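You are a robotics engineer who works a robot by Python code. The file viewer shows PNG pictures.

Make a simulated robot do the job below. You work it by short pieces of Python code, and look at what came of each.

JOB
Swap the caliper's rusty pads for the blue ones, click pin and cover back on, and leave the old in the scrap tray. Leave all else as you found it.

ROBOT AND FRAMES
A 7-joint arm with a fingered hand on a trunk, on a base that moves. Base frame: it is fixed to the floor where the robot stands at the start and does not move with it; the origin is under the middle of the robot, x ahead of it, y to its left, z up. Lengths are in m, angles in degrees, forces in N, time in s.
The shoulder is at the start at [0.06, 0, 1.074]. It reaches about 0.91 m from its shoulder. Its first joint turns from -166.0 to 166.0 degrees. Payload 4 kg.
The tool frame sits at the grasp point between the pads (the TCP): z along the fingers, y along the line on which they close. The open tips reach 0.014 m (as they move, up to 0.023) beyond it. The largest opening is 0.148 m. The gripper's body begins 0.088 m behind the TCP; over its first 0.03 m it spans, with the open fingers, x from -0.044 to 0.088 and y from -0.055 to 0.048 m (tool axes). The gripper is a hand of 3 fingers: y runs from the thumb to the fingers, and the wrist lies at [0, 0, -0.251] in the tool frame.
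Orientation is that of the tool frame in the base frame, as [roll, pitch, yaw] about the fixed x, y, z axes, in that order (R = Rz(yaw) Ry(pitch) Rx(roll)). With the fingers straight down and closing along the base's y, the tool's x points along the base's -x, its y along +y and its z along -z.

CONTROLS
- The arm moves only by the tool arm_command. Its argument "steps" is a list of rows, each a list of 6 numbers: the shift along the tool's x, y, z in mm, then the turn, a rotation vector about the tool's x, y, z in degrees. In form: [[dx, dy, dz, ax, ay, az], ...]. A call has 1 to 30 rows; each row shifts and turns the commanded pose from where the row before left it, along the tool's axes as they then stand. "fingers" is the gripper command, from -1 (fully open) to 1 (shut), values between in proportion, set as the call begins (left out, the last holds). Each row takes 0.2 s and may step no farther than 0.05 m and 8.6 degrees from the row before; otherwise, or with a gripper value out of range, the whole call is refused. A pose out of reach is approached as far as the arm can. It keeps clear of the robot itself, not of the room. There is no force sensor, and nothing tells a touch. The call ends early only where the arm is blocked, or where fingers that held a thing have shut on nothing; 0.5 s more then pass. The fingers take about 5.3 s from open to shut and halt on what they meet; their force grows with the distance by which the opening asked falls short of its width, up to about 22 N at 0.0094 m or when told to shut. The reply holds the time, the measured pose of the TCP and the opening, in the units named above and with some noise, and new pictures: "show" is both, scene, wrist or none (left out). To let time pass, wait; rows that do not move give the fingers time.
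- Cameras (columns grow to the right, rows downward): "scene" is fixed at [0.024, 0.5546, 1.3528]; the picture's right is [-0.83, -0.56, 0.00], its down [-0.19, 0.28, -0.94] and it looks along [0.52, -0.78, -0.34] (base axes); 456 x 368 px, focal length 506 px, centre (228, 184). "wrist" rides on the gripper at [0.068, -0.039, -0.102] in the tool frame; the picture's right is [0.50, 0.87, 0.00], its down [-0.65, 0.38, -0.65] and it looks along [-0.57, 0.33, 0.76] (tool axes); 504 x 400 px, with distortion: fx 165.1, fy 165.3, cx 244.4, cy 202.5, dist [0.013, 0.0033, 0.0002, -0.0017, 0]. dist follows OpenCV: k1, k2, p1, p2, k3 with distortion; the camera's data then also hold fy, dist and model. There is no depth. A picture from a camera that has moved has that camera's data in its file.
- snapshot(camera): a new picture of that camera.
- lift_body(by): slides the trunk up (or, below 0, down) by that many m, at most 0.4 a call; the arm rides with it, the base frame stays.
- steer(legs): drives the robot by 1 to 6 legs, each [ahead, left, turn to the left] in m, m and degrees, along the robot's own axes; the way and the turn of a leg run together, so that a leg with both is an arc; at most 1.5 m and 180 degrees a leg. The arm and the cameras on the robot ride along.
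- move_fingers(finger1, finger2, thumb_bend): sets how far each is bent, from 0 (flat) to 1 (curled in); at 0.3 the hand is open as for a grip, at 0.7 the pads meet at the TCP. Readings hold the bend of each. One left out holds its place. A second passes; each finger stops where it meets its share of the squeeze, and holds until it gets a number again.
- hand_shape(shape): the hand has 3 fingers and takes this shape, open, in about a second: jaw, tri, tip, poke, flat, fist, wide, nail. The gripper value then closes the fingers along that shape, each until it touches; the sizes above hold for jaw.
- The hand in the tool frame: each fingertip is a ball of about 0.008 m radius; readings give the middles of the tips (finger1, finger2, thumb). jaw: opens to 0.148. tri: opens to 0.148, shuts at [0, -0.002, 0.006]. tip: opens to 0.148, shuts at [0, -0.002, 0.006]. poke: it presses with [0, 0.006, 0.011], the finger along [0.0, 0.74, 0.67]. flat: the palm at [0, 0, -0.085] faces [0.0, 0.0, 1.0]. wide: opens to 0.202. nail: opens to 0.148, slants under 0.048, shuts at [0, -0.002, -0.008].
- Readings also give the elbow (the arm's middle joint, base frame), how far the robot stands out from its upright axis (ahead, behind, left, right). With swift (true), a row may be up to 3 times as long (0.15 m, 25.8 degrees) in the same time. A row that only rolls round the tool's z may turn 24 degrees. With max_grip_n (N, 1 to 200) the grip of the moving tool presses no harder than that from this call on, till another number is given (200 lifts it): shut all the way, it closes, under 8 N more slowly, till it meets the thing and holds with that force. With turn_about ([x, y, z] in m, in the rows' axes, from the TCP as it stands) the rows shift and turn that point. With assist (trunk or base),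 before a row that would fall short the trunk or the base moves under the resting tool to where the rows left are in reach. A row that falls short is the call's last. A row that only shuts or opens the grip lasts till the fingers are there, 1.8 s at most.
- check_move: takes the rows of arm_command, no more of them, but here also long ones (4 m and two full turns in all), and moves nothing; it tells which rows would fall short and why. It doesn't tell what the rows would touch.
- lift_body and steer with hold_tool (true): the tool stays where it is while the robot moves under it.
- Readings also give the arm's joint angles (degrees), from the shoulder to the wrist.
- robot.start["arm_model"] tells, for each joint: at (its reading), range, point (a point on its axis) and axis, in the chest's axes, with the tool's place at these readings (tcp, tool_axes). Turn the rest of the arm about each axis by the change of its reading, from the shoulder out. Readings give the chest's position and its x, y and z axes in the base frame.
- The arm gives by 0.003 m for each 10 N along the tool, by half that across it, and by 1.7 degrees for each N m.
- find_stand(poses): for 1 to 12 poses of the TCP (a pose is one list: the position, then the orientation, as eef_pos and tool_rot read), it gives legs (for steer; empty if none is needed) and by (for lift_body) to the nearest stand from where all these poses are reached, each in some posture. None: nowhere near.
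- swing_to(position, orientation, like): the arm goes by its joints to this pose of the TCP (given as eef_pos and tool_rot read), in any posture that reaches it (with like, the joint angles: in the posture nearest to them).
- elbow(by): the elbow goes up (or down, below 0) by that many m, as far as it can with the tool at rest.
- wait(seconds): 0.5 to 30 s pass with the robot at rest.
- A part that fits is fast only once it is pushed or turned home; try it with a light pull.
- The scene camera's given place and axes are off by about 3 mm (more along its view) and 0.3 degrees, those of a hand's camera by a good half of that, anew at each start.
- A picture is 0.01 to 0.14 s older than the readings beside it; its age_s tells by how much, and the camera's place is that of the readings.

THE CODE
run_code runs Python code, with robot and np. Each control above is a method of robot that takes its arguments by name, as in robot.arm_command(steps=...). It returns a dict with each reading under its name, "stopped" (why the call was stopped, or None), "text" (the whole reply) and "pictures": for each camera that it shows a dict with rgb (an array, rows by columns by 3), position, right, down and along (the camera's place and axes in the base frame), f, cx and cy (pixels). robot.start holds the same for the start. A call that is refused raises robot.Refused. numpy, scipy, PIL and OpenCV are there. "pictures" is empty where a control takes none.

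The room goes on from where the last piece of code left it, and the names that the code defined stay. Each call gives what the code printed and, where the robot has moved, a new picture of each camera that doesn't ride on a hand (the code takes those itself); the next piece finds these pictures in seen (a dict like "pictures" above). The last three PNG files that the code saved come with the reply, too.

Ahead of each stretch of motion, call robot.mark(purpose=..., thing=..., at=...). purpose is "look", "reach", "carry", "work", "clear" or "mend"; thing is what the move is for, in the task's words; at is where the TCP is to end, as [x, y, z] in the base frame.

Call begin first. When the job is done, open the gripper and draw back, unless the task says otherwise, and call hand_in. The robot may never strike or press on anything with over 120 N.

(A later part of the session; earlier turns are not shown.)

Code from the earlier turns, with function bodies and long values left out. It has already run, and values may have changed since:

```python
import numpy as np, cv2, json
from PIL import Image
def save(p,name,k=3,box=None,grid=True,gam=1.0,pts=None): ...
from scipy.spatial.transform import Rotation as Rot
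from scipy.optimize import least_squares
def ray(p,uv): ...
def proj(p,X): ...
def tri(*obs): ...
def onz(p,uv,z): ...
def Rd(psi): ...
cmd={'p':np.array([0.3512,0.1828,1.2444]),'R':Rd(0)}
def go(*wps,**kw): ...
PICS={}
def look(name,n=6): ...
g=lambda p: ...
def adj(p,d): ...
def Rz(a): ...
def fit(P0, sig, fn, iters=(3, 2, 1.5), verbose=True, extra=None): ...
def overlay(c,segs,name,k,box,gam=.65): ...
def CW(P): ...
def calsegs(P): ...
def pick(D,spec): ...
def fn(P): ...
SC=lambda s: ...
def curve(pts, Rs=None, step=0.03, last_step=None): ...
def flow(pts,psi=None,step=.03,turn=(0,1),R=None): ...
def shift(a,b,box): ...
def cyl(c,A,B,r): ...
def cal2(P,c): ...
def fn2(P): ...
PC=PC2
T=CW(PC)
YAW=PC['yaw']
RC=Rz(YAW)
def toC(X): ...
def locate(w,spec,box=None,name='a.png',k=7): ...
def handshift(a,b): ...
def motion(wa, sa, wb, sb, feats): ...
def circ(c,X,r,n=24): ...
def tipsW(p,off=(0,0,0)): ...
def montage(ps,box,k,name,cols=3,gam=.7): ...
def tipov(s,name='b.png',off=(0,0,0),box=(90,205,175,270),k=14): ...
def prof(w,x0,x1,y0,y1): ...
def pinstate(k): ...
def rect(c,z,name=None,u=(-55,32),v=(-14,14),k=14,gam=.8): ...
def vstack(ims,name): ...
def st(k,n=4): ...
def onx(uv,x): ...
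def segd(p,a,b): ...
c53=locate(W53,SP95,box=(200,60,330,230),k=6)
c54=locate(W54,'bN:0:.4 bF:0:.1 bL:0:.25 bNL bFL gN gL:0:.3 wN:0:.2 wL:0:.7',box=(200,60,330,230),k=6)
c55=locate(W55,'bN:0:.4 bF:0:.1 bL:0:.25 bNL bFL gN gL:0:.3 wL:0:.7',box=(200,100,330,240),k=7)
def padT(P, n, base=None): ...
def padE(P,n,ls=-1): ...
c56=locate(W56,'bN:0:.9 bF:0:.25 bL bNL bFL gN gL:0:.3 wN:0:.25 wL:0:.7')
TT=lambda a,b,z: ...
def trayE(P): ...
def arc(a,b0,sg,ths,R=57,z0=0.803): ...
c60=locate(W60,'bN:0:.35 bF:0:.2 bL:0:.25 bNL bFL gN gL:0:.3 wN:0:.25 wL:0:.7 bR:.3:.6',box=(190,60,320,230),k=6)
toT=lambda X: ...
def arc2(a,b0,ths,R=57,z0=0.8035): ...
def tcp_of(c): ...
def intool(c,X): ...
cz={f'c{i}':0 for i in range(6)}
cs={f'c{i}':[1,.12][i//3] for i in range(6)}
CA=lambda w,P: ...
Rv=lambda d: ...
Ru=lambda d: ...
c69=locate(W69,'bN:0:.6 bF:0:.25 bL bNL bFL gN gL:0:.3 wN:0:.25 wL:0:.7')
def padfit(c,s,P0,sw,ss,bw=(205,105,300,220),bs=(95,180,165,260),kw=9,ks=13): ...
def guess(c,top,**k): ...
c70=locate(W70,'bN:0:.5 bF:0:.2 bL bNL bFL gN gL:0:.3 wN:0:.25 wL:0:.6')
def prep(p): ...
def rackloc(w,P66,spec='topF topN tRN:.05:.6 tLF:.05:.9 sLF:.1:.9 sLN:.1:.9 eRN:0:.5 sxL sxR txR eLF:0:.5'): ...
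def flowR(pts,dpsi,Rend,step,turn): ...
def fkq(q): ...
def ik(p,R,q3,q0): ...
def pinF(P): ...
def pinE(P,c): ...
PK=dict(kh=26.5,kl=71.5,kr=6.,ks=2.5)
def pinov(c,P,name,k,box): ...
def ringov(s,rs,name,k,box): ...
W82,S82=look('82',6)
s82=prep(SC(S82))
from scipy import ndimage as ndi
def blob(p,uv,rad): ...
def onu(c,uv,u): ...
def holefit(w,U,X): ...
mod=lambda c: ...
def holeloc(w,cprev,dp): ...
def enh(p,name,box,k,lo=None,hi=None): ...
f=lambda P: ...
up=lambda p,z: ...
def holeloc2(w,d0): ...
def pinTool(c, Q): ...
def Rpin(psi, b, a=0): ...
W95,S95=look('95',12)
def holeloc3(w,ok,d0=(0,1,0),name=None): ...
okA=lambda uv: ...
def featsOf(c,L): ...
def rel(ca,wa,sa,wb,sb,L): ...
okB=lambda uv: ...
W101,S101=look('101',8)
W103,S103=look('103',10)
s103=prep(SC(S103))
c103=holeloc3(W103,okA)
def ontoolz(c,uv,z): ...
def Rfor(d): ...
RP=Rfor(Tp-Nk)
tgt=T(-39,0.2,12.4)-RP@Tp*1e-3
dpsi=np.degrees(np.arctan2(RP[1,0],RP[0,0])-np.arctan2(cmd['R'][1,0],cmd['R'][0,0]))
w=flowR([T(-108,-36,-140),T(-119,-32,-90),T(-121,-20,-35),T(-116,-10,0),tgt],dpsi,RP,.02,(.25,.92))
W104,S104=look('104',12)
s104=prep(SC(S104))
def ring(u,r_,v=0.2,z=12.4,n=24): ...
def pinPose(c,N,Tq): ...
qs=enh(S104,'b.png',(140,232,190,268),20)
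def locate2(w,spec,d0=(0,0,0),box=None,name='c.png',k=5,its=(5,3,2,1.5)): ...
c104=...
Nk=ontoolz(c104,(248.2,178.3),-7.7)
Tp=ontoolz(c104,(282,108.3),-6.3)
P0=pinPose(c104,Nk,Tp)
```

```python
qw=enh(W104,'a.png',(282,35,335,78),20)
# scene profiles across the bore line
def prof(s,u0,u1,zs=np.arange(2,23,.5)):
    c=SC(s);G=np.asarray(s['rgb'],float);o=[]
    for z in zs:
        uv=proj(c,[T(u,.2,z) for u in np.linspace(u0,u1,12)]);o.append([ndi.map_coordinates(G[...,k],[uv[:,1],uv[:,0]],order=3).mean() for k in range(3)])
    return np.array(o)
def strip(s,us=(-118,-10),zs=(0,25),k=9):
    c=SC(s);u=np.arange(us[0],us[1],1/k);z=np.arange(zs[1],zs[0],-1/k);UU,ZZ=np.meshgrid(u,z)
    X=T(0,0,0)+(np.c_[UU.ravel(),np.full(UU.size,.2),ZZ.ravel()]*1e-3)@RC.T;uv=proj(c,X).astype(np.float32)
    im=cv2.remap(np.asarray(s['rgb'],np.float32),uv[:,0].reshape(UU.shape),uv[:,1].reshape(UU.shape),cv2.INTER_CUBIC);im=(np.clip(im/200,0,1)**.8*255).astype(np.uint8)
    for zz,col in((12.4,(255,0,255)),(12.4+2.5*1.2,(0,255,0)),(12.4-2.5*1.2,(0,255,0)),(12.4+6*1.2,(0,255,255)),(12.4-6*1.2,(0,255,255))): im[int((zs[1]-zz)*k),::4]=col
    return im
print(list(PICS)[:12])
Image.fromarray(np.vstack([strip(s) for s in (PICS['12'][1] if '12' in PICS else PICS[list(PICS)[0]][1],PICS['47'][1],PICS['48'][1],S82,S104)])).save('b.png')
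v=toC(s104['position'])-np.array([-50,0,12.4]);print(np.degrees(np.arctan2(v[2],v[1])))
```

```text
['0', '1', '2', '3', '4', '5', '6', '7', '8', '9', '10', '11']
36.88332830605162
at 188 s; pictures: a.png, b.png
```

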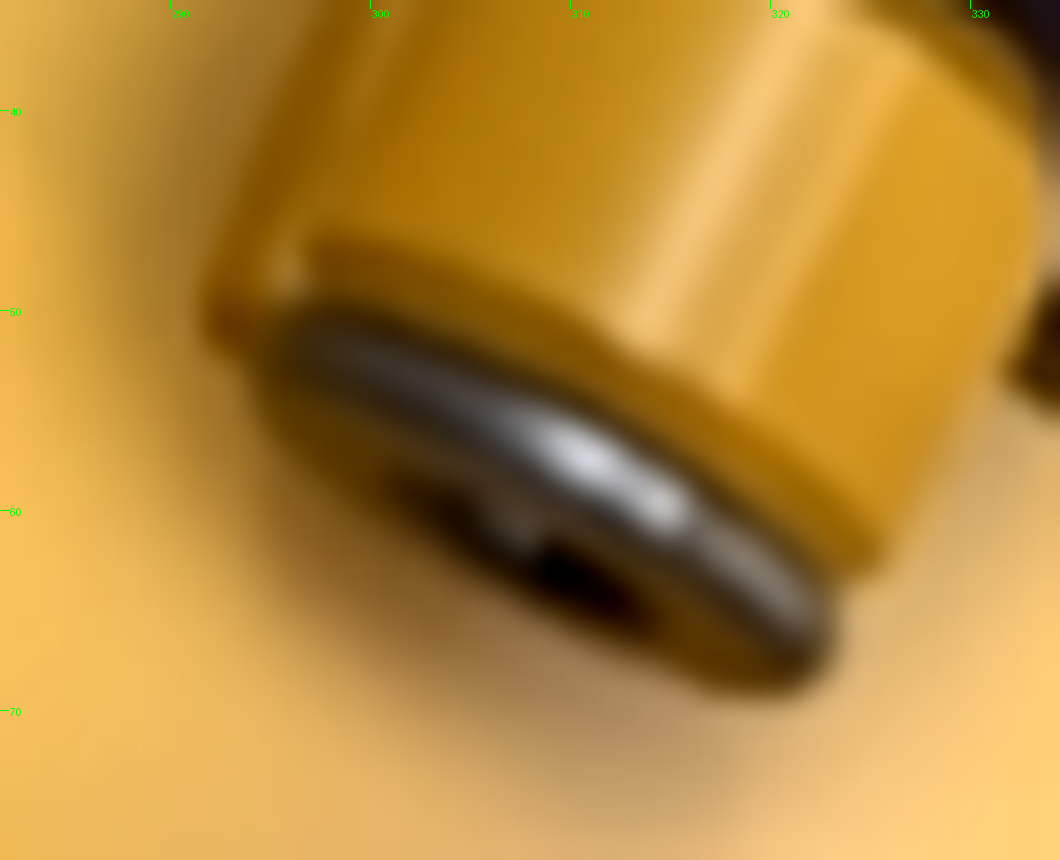

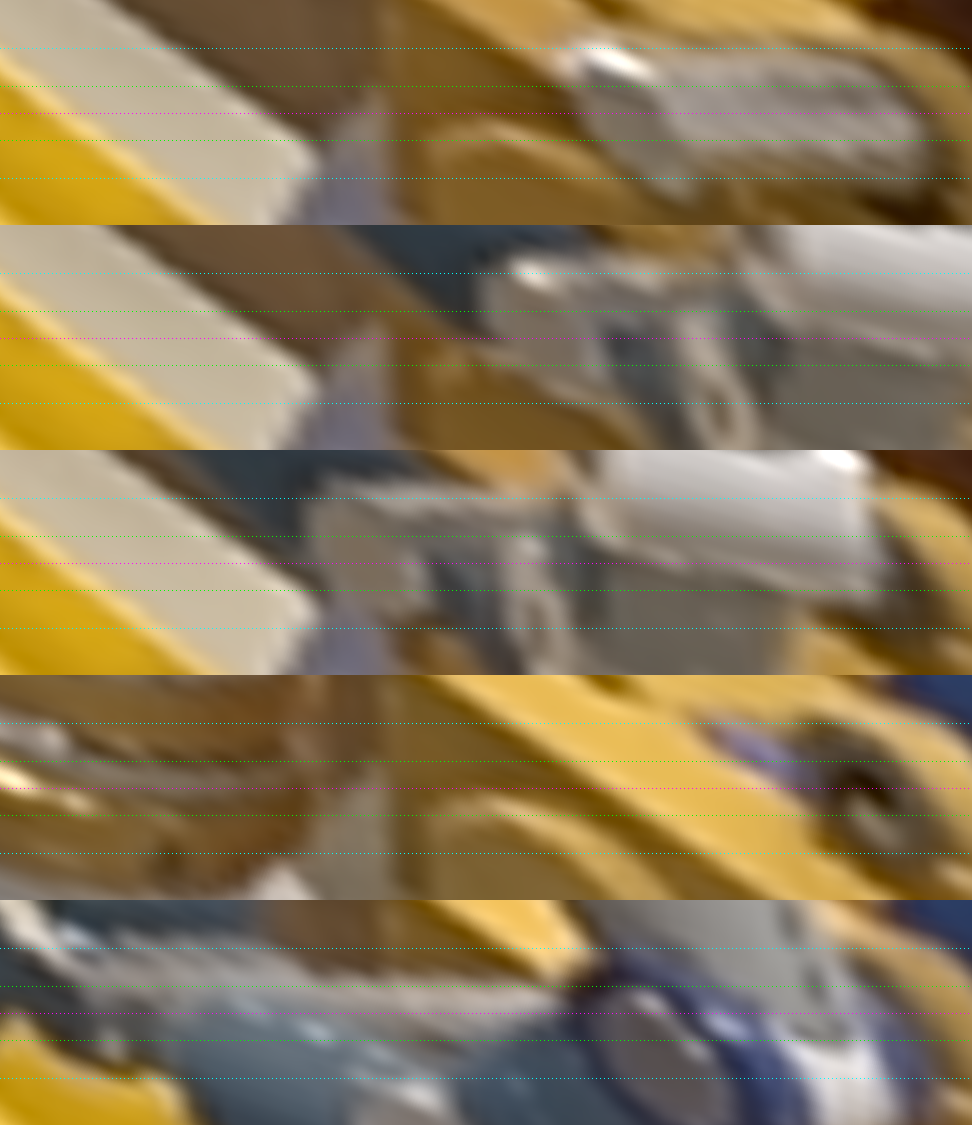

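```python
def face(c,u=-21.5,vs=(12,-12),zs=(24,0),k=14,lohi=None):
    v=np.linspace(vs[0],vs[1],24*k);z=np.linspace(zs[0],zs[1],24*k);VV,ZZ=np.meshgrid(v,z)
    X=T(0,0,0)+(np.c_[np.full(VV.size,u),VV.ravel(),ZZ.ravel()]*1e-3)@RC.T;uv=proj(c,X).astype(np.float32)
    im=cv2.remap(np.asarray(c['rgb'],np.float32),uv[:,0].reshape(VV.shape),uv[:,1].reshape(VV.shape),cv2.INTER_CUBIC)
    im=np.clip((im-im.min())/(np.percentile(im,99)-im.min()),0,1)**.8*255;im=np.ascontiguousarray(im.astype(np.uint8))
    cx,cy=int(12*k),int((24-ZB)*k)
    for r_ in(2.8,6.5): cv2.circle(im,(cx,cy),int(r_*k),(255,0,255),1)
    return im
ZB=11.5
sav=dict(s82,rgb=np.mean([np.asarray(PICS[k][1]['rgb'],float) for k in('74','75','76','66','67','95')],0))
c95=holeloc3(W95,lambda uv:(208<uv[0]<230 and 195<uv[1]<235) or (238<uv[0]<280 and 160<uv[1]<171))
c95=locate2(W95,'gN gL:0:.3 gR:0:.2 bN:0:.45 bNL bL',its=(2.5,1.5,1.2))
rows=[[sav,c95,c53],[c55,c56,c60],[c69,c70,c54]]
Image.fromarray(np.vstack([np.hstack([face(c) for c in r_]) for r_ in rows])).save('a.png')
```

```text
[ 0.77  0.52  0.57 -0.03  0.    0.03] rms 1.0 tcp [-115.86   -5.95   19.66]
8 [0.4 0.4 0.6 0.5 0.3 0.5 3.6 1.3]
[ 1.2   0.61  0.63 -0.   -0.04  0.02] rms 0.16 tcp [-115.38   -5.78   19.76]
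c0=1.55(0.63) c1=-0.17(0.51) c2=-0.28(0.36) c3=0.06(0.08) c4=-0.23(0.10) c5=-0.04(0.11) bias=-0.08(0.22)
rms px [0.21]
tcp [-114.66   -6.49   19.13] cmd [-116.   -6.   18.] rot err [ 0.21 -0.38 -0.04]
at 188 s; pictures: a.png
```

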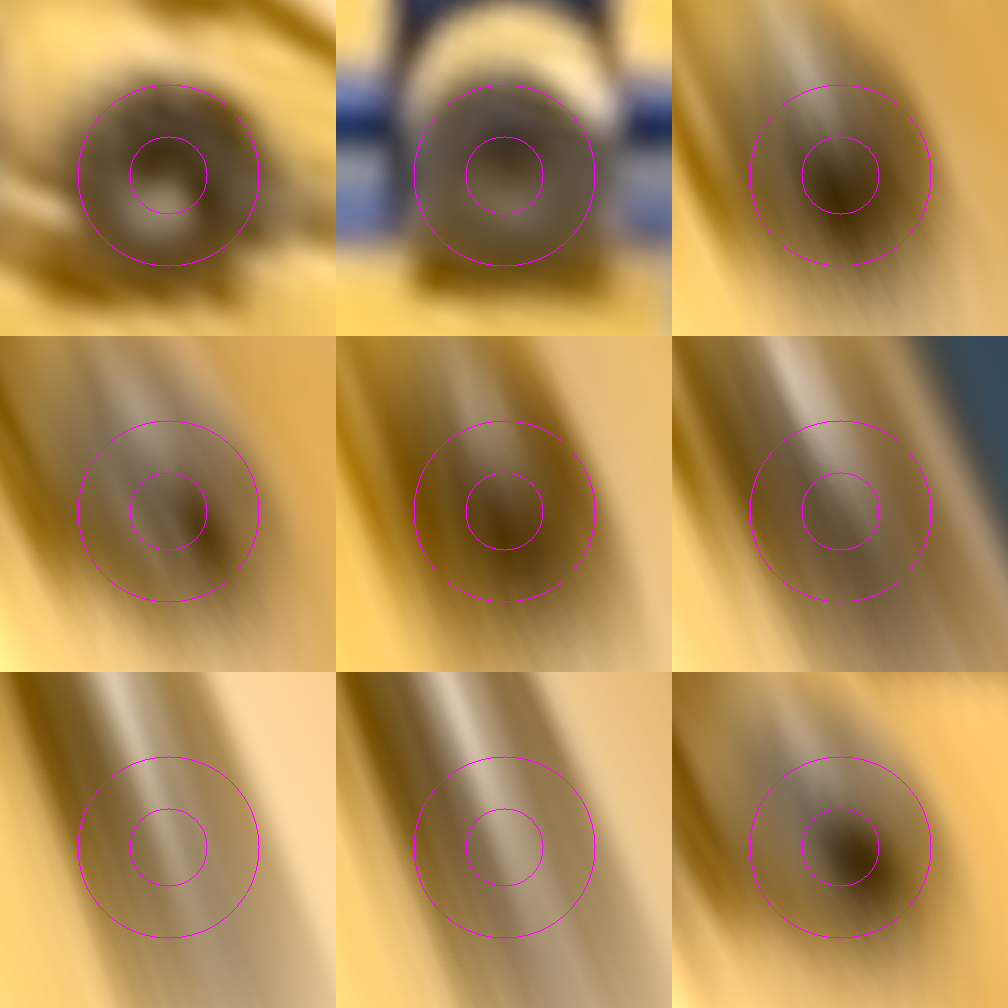

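```python
def solvepin(w,fun,neck,tip,zs_tip,zs_neck,extra=()):
    def res(d):
        c=adj(w,d);return np.r_[(proj(c,T(-21.7,0,11.5))[0]-fun)/.4,d[:3]/1.2,d[3:]/.15,*[(proj(c,T(*X))[0]-uv)/sg for X,uv,sg in extra]]
    s=least_squares(res,np.zeros(6));c=adj(w,s.x);print('cam adj',s.x.round(2),'res',s.fun.round(1),'tcp',toC(tcp_of(c)[0]).round(2));out=[]
    for uv,zs in((neck,zs_neck),(tip,zs_tip)):
        o,d=ray(c,uv);a=toC(o);b=toC(o+d)-a;t=(zs-(a[2]-.75*a[1]))/(b[2]-.75*b[1]);X=a+t*b;out.append(X);print(X.round(2),'in tool',intool(c,T(*X)))
    return c,out
c104,(XN,XT)=solvepin(W104,(307.7,61.5),(248.2,178.3),(282,108.3),12.3,12.6,[((-31.2,40,-.3),(219,43.5),1.2),((-31.2,-40,-.3),(347,116),1.2),((-41.2,70,-180),(210,53.5),1.)])
overlay(c104,ring(-21.7,6.5,0,11.5)+[(T(-110,0,11.5),T(-10,0,11.5))],'a.png',6,(220,10,350,215))
# depth check: tip as seen by the scene camera at the pick
p,R=tcp_of(c103)
for z in(-8,-7,-6,-5,-4): print(z,proj(s103,p+R@ontoolz(c103,(283.9,109.8),z)*1e-3)[0].round(2))
```

```text
cam adj [-0.78  1.39 -0.27  0.08  0.13  0.03] res [ 0.   0.1 -0.6  1.2 -0.2  0.5  0.9  0.2 -0.  -0.4 -0.3 -0.6 -1.1  1.5] tcp [-103.79   -3.26    5.21]
[-86.46   1.13  13.45] in tool [16.9  -6.54 -7.7 ]
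[-41.89   1.66  13.54] in tool [ 61.04 -12.63  -6.42]
-8 [222.25 359.89]
-7 [222.08 360.47]
-6 [221.91 361.04]
-5 [221.74 361.62]
-4 [221.58 362.19]
at 188 s; pictures: a.png
```

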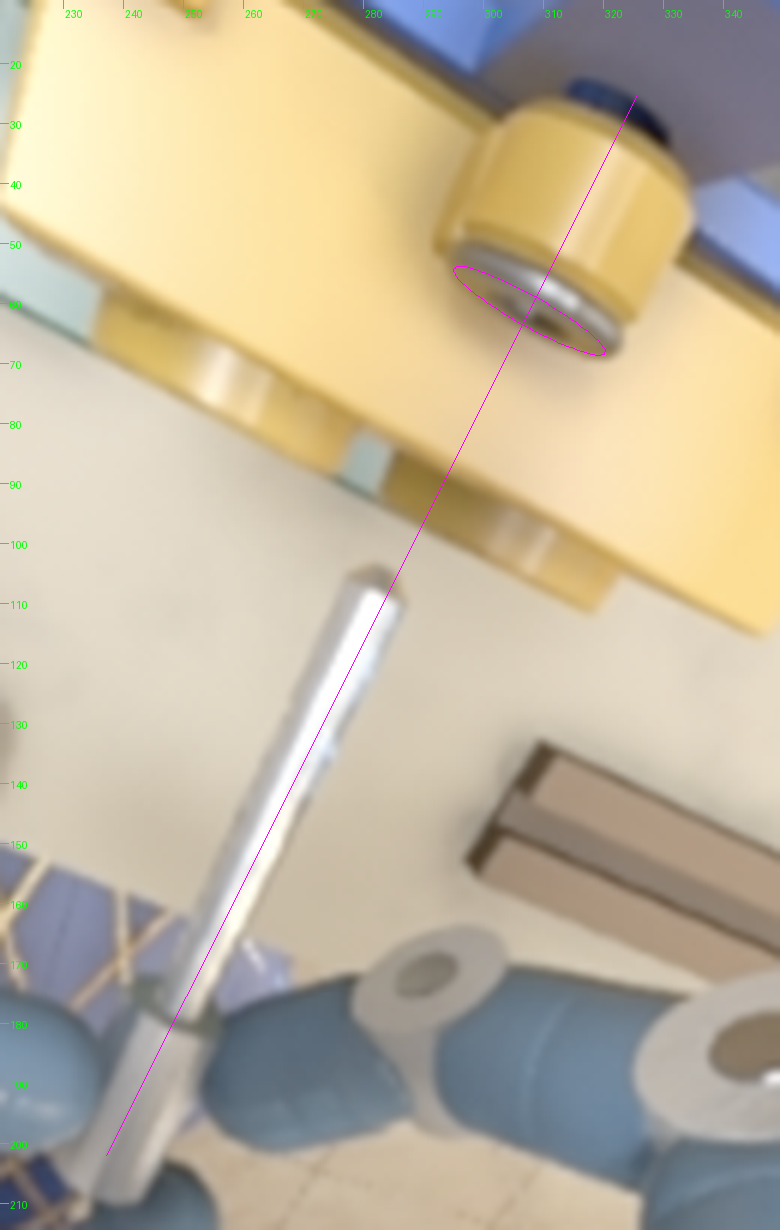

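```python
TpT=np.array([61.0,-12.6,-6.1]);NkT=np.array([16.9,-6.5,-7.7])
def tipmove(d,yaw=0,pitch=0):
    R=Rv(-pitch)@Rz(yaw)@cmd['R'];return cmd['p']+cmd['R']@TpT*1e-3+RC@np.array(d)*1e-3-R@TpT*1e-3,R
pa,Ra=tipmove((7,-1.6,-1.8),-0.6);pb,_=tipmove((13,-1.6,-1.8),-0.6)
r=go((pa,Ra,.004),(pb,None,.003))
W105,S105=look('105',12);s105=prep(SC(S105));prep(W105)
print(shift(W104,W105,(236,178,256,205)))
enh(W105,'a.png',(262,55,322,125),14)
Image.fromarray(np.vstack([strip(s) for s in (PICS['12'][1],S82,S104,S105)])).save('b.png')
save(W105,'c.png',4,box=(170,0,400,220))
```

```text
t 189.2 stop None pos [0.4748, 0.0363, 0.9919] rot [-180.0, -1.7, -12.7] err mm [-0.1 -1.9  1.7] fk [-0.4 -2.1  0.7] gap 0.0171 bend [0.72, 0.71, 0.59]
   tips [[14.3, 7.0, -9.4], [-13.3, 6.2, -9.1], [-0.7, -16.9, -9.2]] q [-27.2, 15.7, -25.5, 109.3, 7.7, 54.9, 101.0] chest [-0.0001, -0.0001, 1.0734]
   extra {"joints allow a turn about the tool's z of": [120.0, -290.0]}
(array([0.1832, 0.3236], dtype=float32), 0.973)
at 189 s; pictures: scene, a.png, b.png, c.png
```

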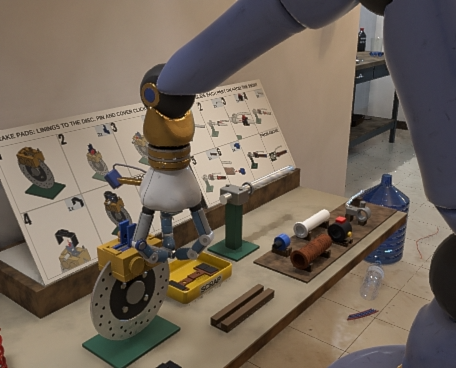

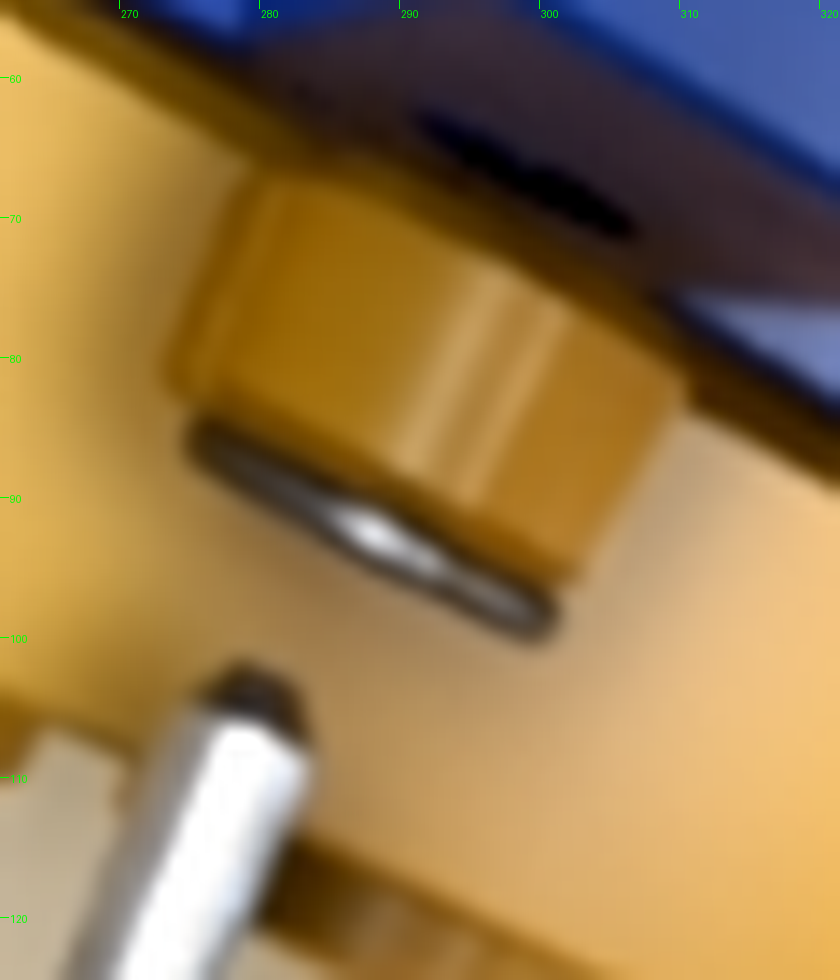

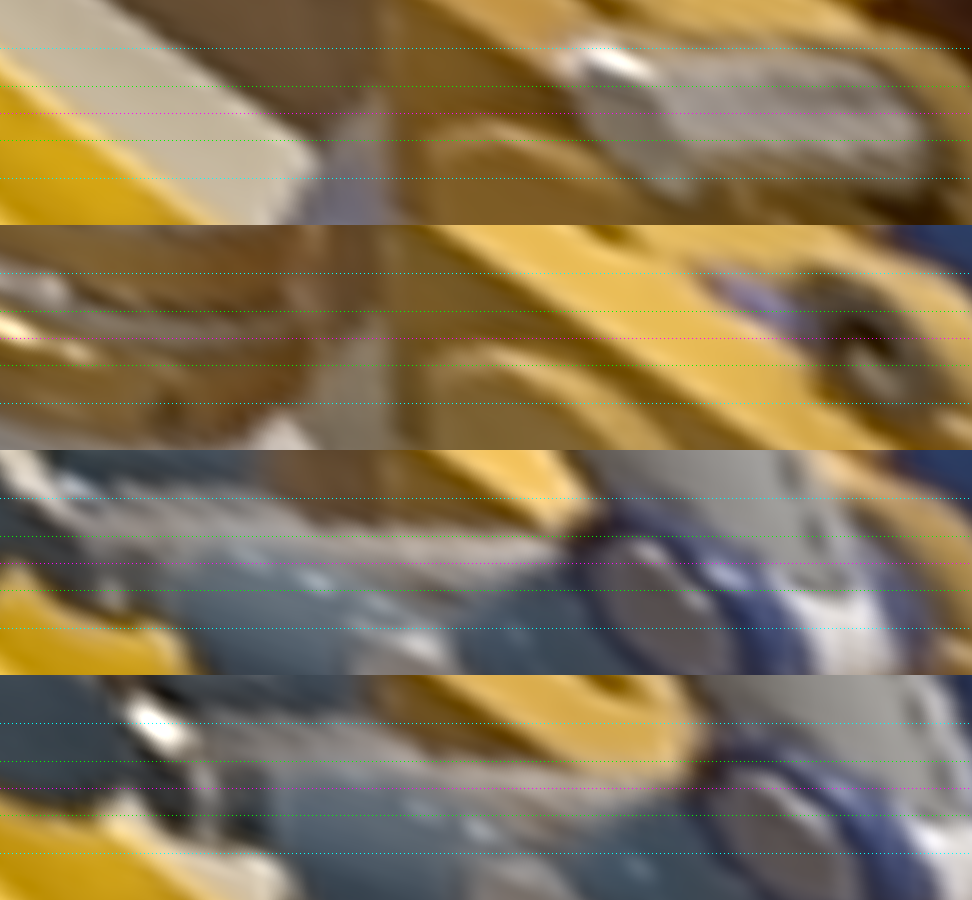

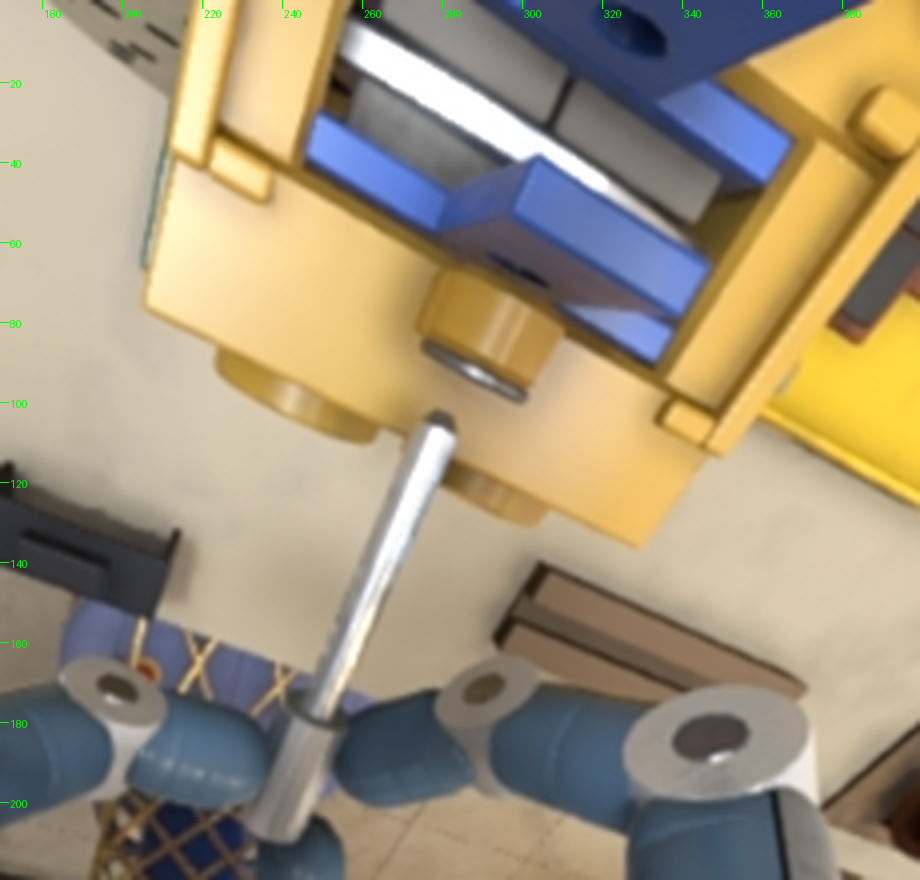

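```python
c105,(XN,XT)=solvepin(W105,(287.6,93.7),(247.9,178.3),(279,106.7),10.3,12.0,[((-31.2,40,-.3),(205.5,76),1.2),((-31.2,-40,-.3),(329,136.5),1.2)])
for nm,uv,u in(('near hole',(299,67),-11.2),('far hole',(328,7),7.6)):
    X=onz(c105,uv,T(0,0,11.5)[2]);print(nm,toC(X).round(2))
print('far hole on its plane',onu(c105,(328,7),7.6))
montage([W101,W103,W104,W105],(222,165,282,225),8,'a.png',cols=2)
save(W105,'b.png',14,box=(300,0,360,40))
for a,b in((W103,W104),(W104,W105)):
    print([shift(a,b,x)[0].round(2) for x in((190,166,206,177),(284,166,298,177),(238,218,253,245))])
```

```text
cam adj [-2.18  1.47 -0.19  0.03  0.05 -0.01] res [-0.4  0.2 -1.8  1.2 -0.2  0.2  0.4 -0.1  0.1 -0.2  0.4 -0.1] tcp [-90.01  -5.26   2.47]
[-72.31  -0.62  11.54] in tool [17.22 -6.98 -8.48]
[-28.04   0.94  11.01] in tool [ 60.84 -14.42  -6.47]
near hole [-11.22   0.51  11.5 ]
far hole [ 7.19  0.27 11.5 ]
far hole on its plane [ 7.6    -0.0821 10.1077]
[array([ 0.11, -0.33], dtype=float32), array([-170.52, -112.8 ], dtype=float32), array([-102.67,   93.72], dtype=float32)]
[array([0.32, 0.3 ], dtype=float32), array([-0.14, -0.26], dtype=float32), array([-0.25,  0.24], dtype=float32)]
at 189 s; pictures: a.png, b.png
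```

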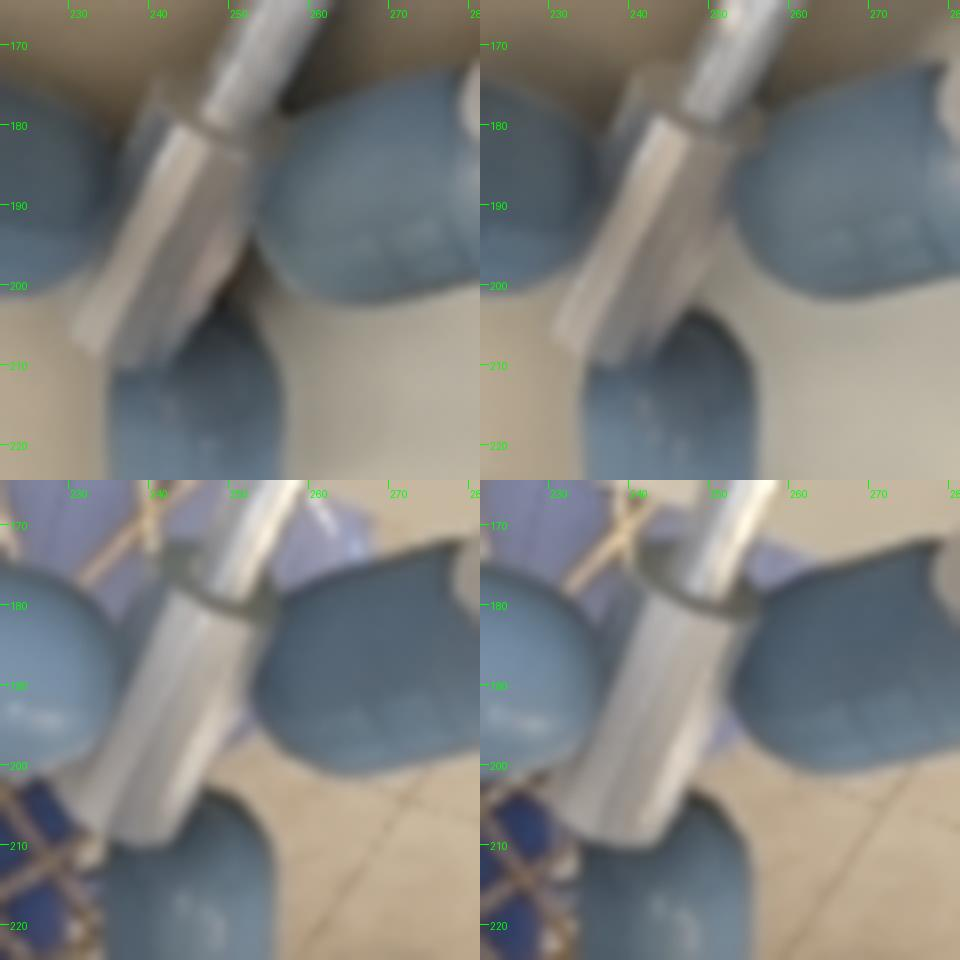

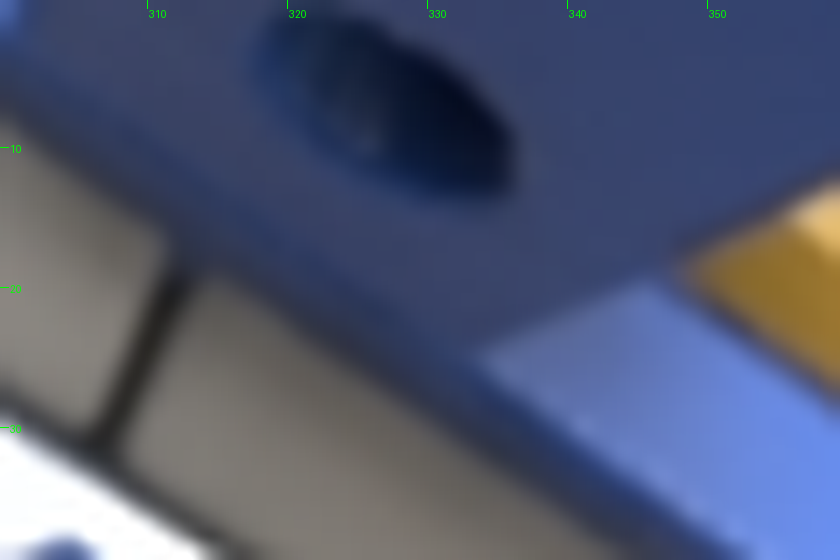

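```python
TpT=np.array([60.8,-14.4,-6.4])
pa,Ra=tipmove((2.5,-1.3,0.3),-2.6);pb,_=tipmove((24,-1.3,0.3),-2.6)
robot.mark(purpose='work',thing='pin (slide through the caliper and both pads)',at=list(map(float,pb+RC[:,0]*.02)))
r=go((pa,Ra,.005),(pb,None,.0036))
W106,S106=look('106',10);s106=prep(SC(S106));prep(W106)
Image.fromarray(np.vstack([strip(s) for s in (PICS['12'][1],S105,S106)])).save('b.png')
save(W106,'a.png',6,box=(200,40,350,220));montage([W105,W106],(222,165,282,225),8,'c.png',cols=2)
```

```text
t 190.8 stop None pos [0.4978, 0.0351, 0.9905] rot [-180.0, -1.8, -15.2] err mm [-0.9 -2.5 -0. ] fk [-1.1 -3.2 -0.5] gap 0.0154 bend [0.72, 0.72, 0.59]
   tips [[14.3, 7.0, -9.4], [-12.0, 6.1, -9.9], [-0.3, -15.0, -9.1]] q [-25.9, 19.6, -25.6, 104.2, 9.4, 56.7, 101.9] chest [0.0, -0.0001, 1.0734]
   extra {"joints allow a turn about the tool's z of": [110.0, -290.0]}
at 191 s; pictures: scene, b.png, a.png, c.png
```

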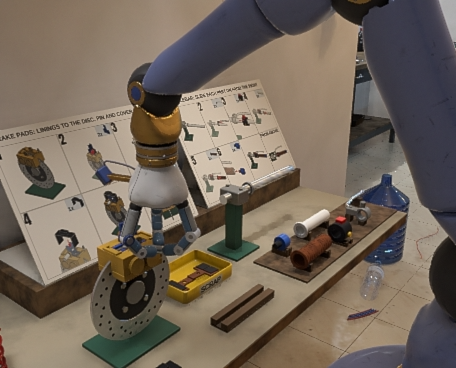

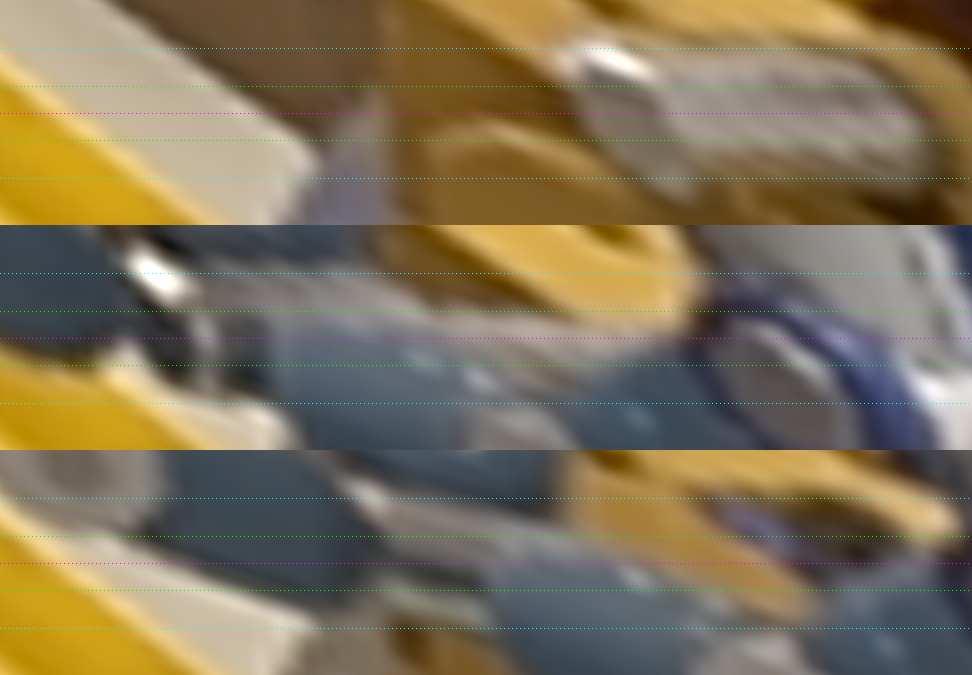

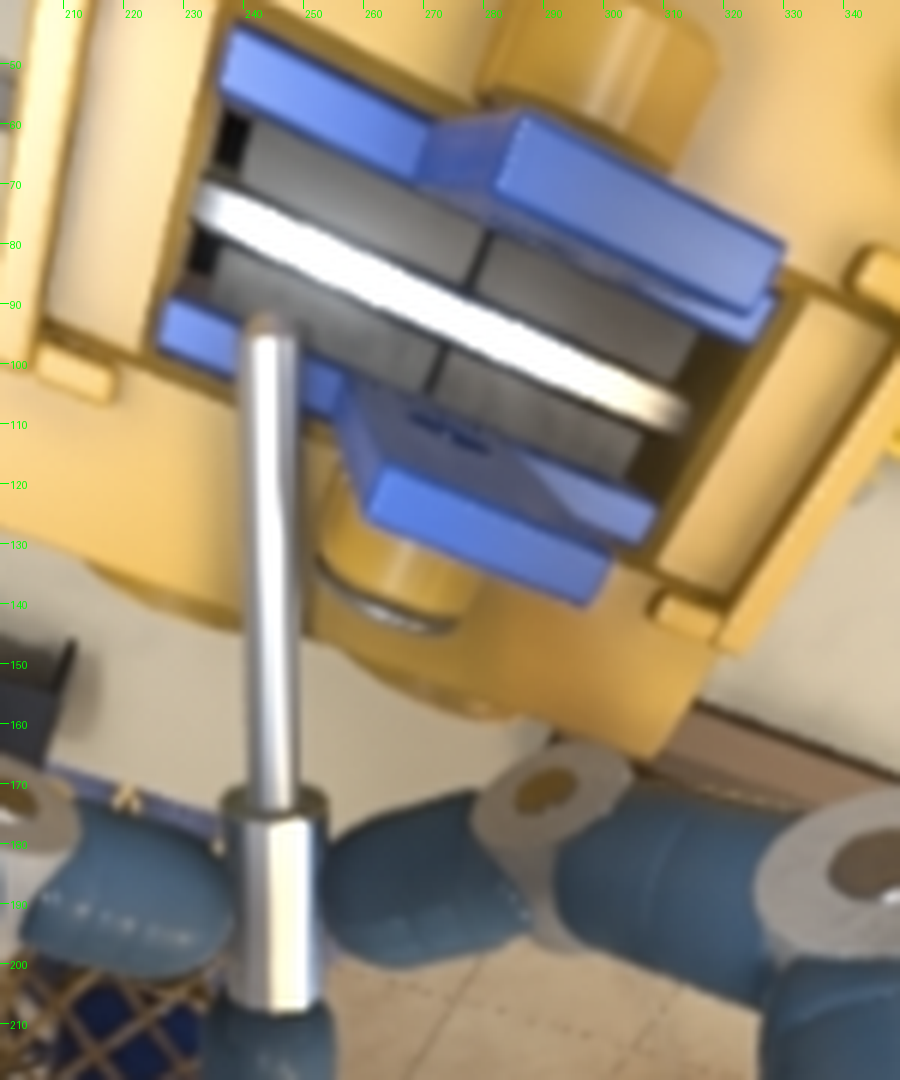

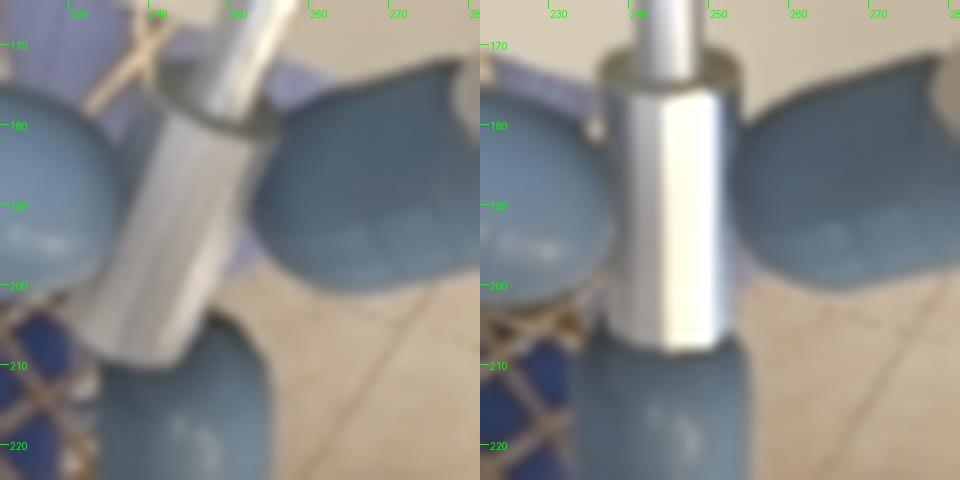

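```python
W107,S107=look('107',12);s107=prep(SC(S107));prep(W107)
print(shift(W106,W107,(236,88,254,110)),shift(W106,W107,(234,168,256,212)))
c107=locate2(adj(W107,[-1,1.5,0,0,0,0]),'bN:.03:.15 bN:.85:.97 bR:0.02:.25 wN:.7:.9 wN:.05:.2 wR wL wF:0:.3 wF:.85:1',box=(170,0,400,190),k=4,its=(3,2,1.5))
enh(W107,'a.png',(222,85,268,218),8);enh(S107,'b.png',(105,220,180,270),14)
from scipy.optimize import brentq
def pin3(c,neck,tip,zN):
    N=ontoolz(c,neck,zN);return [(z,np.linalg.norm(ontoolz(c,tip,z)-N).round(2)) for z in(-12,-8,-4,0,4)],N
print(pin3(c107,(245.2,173),(244.2,95.8),-8))
```

```text
(array([0.0178, 0.0138], dtype=float32), 0.999) (array([ 0.0085, -0.0115], dtype=float32), 1.0)
c0=-0.36(0.22) c1=0.35(0.22) c2=0.40(0.19) c3=-0.21(0.11) c4=0.06(0.12) c5=-0.02(0.06) bias=-0.37(0.09)
rms px [0.22]
tcp [-66.5   -3.45   2.85] cmd [-63.94  -3.19   2.67] rot err [-0.28  0.03 -0.03]
([(-12, np.float64(43.4)), (-8, np.float64(42.63)), (-4, np.float64(42.25)), (0, np.float64(42.25)), (4, np.float64(42.63))], array([ 19.5705, -10.4317,  -8.    ]))
at 191 s; pictures: c.png, a.png, b.png
```

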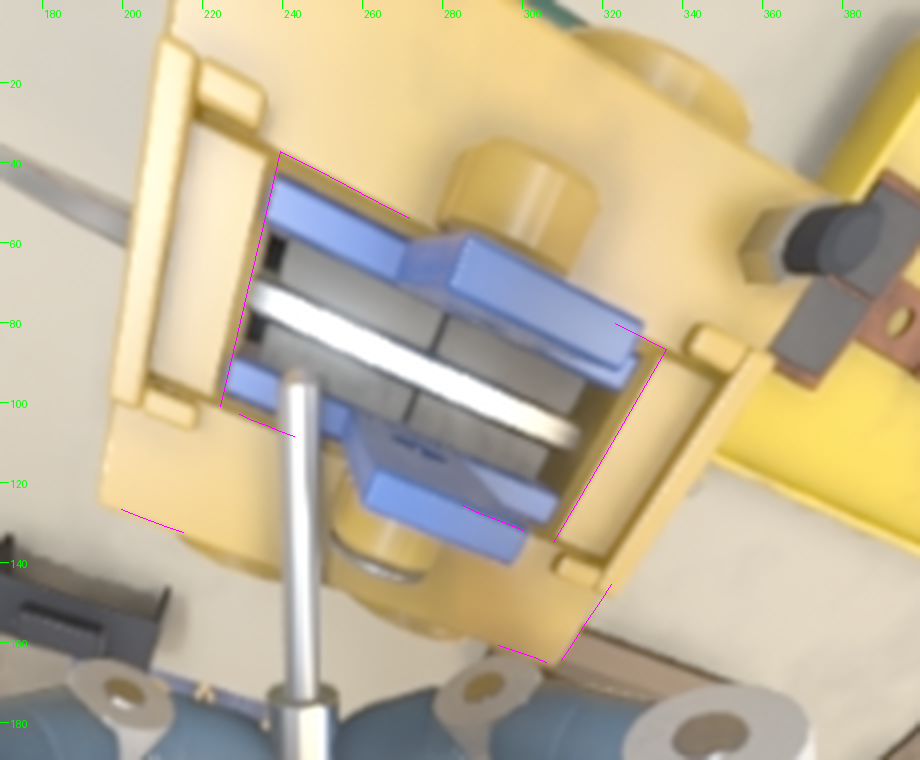

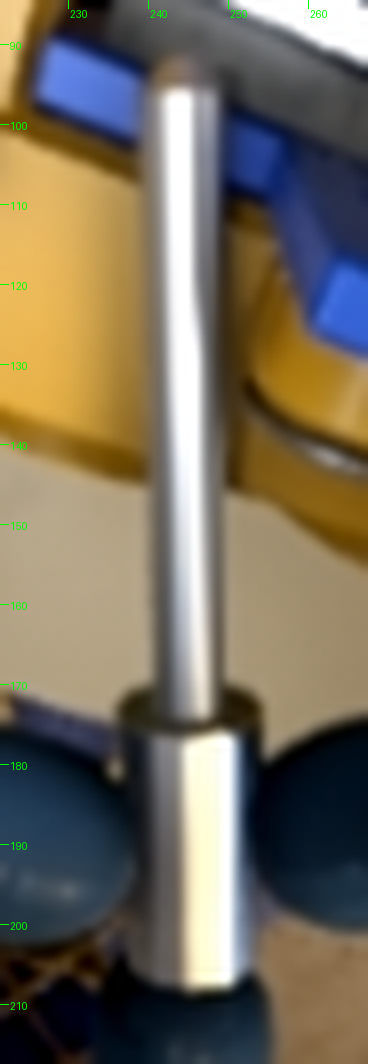

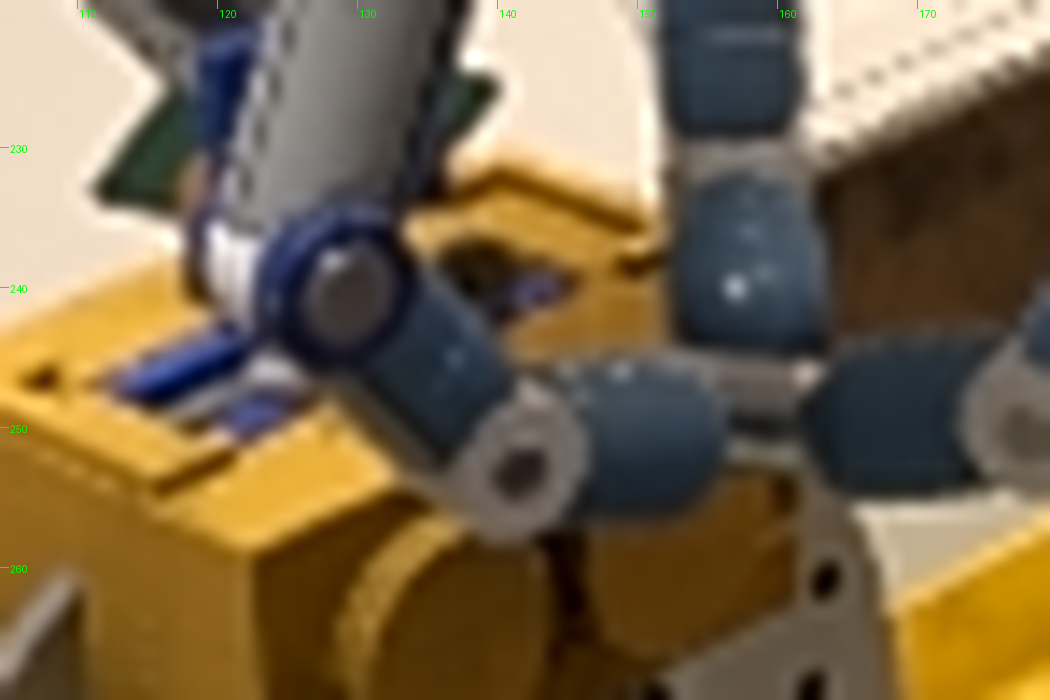

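```python
X,e=tri((c107,(244.2,95.8)),(s107,(123.7,246)));print('tip',toC(X),intool(c107,X),e)
p,R=tcp_of(c107)
for z in(-10,-8,-6,-4,-2,0,2):
    t=ontoolz(c107,(244.2,95.8),z);n=ontoolz(c107,(245.2,173),z);print(z,t.round(1),proj(s107,p+R@t*1e-3)[0].round(2),'neck',n.round(1),proj(s107,p+R@n*1e-3)[0].round(2))
qs=enh(S107,'b.png',(115,232,170,260),20);qw=enh(W107,'a.png',(222,85,268,218),8)
P1=pinPose(c107,ontoolz(c107,(245.2,173.5),-6.3),ontoolz(c107,(244.2,95.8),-3))
pinov(dict(s107,rgb=qs['rgb']),P1,'c.png',20,(115,232,170,260));pinov(dict(c107,rgb=qw['rgb']),P1,'a.png',8,(222,85,268,218));print(P1)
```

```text
tip [-6.9736 17.5723  4.4461] [ 54.94 -31.13   0.07] [array([0.6, 1.1]), array([-0.4,  0.1])]
-10 [ 56.5 -32.4 -10. ] [121.73 240.25] neck [ 20.6 -11.  -10. ] [145.84 244.72]
-8 [ 56.2 -32.2  -8. ] [121.96 241.42] neck [ 19.6 -10.4  -8. ] [146.58 246.  ]
-6 [ 56.  -32.1  -6. ] [122.19 242.59] neck [18.5 -9.8 -6. ] [147.33 247.28]
-4 [ 55.7 -32.   -4. ] [122.42 243.76] neck [17.5 -9.2 -4. ] [148.07 248.56]
-2 [ 55.5 -31.8  -2. ] [122.65 244.92] neck [16.5 -8.6 -2. ] [148.81 249.84]
0 [ 55.2 -31.7   0. ] [122.88 246.08] neck [15.5 -8.   0. ] [149.55 251.12]
2 [ 55.  -31.5   2. ] [123.11 247.24] neck [14.4 -7.4  2. ] [150.29 252.39]
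{'kh': 26, 'kl': 70.7, 'kr': 6.0, 'ks': 2.5, 'ku': np.float64(-71.21736826028437), 'kv': np.float64(-6.1758594564235505), 'kz': np.float64(11.004476956311505), 'kyaw': np.float64(20.609870913214664), 'kp': np.float64(-2.8691967627927792)}
at 191 s; pictures: b.png, c.png, a.png
```

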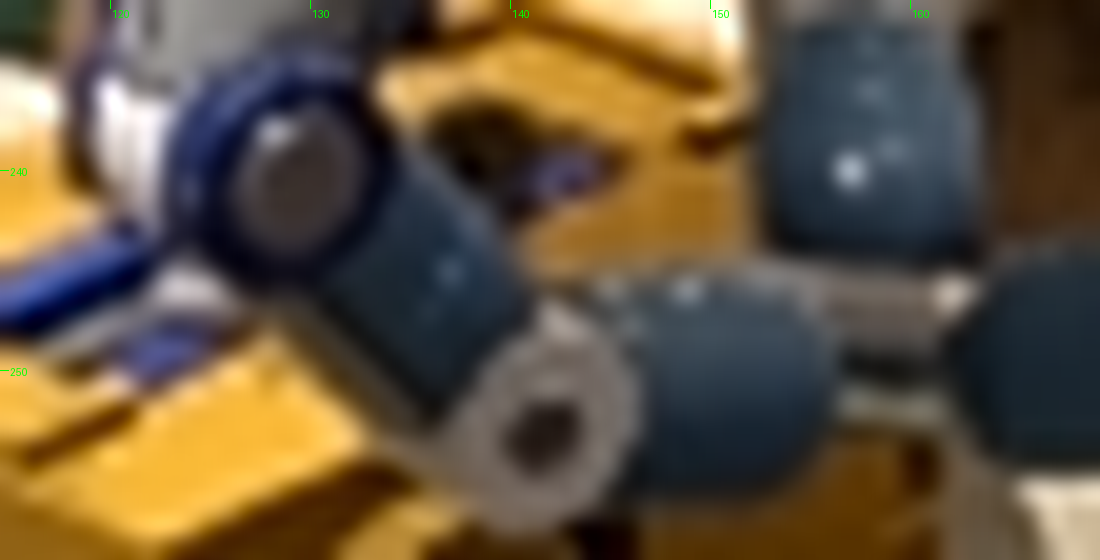

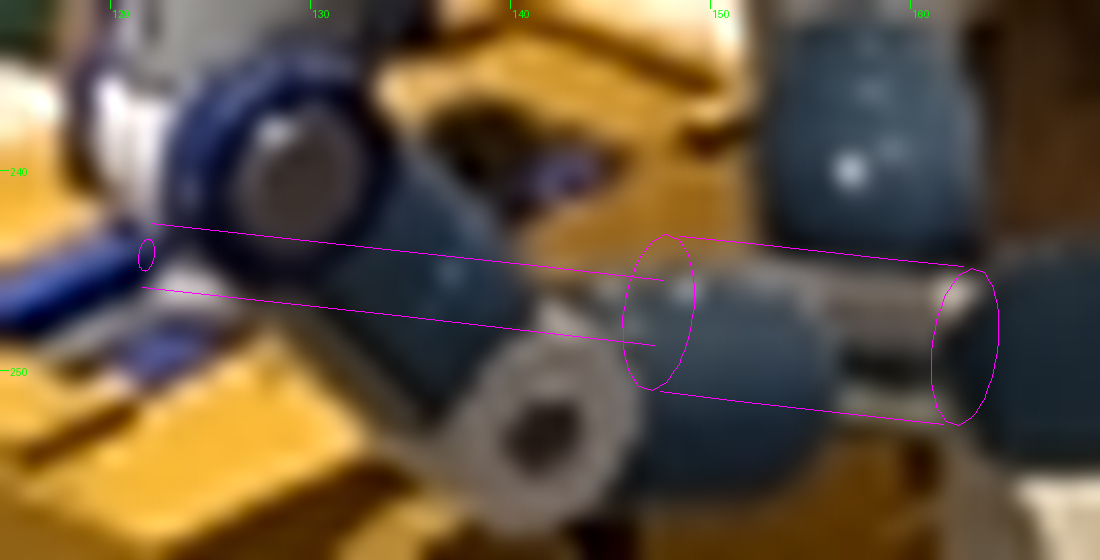

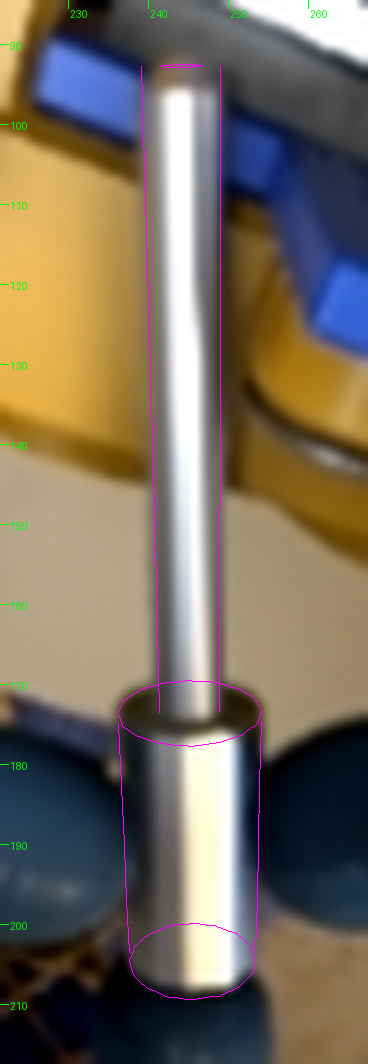

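```python
NkT=np.array([17.9,-9.4,-4.7]);TpT=np.array([55.1,-31.6,0.6])
p,R=tcp_of(c107);t0=toC(p+R@TpT*1e-3);n0=toC(p+R@NkT*1e-3);d=t0-n0;yw=np.degrees(np.arctan2(d[1],d[0]));pt=np.degrees(np.arcsin(d[2]/np.linalg.norm(d)));print(t0,yw,pt)
W=[]
for tip,f_ in(((-13,16.5,6),.2),((-21,14,8),.45),((-29,9.5,10),.7),((-31.5,3.5,11.2),.92),((-30,0,11.5),1)):
    pp,RR=tipmove(np.array(tip)-t0,-yw*f_,-pt*f_);W.append((pp,RR,.05))
robot.mark(purpose='mend',thing='pin (line up with the funnel again)',at=list(map(float,W[-1][0])))
r=go(*W)
W108,S108=look('108',6);s108=prep(SC(S108));prep(W108)
print(shift(W107,W108,(234,172,256,212)))
enh(W108,'a.png',(205,45,285,218),6);enh(S108,'b.png',(120,222,190,268),15)
Image.fromarray(np.vstack([strip(s) for s in (PICS['12'][1],S82,S108)])).save('c.png')
```

```text
[-6.7154 18.0064  3.9162] 20.610838998185955 -5.487409897469811
t 192.3 stop None pos [0.4717, 0.0439, 0.993] rot [-177.2, -6.5, -36.0] err mm [-0.9 -0.5  1. ] fk [-1.8 -0.8  0.6] gap 0.0134 bend [0.72, 0.73, 0.6]
   tips [[12.6, 6.7, -8.4], [-12.9, 5.3, -8.7], [0.0, -15.0, -7.3]] q [-34.0, 12.2, -29.7, 114.3, 5.3, 48.5, 127.9] chest [-0.0001, -0.0001, 1.0734]
   extra {"joints allow a turn about the tool's z of": [90.0, -310.0]}
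(array([-0.5516, -1.2862], dtype=float32), 0.847)
at 192 s; pictures: scene, a.png, b.png, c.png
```

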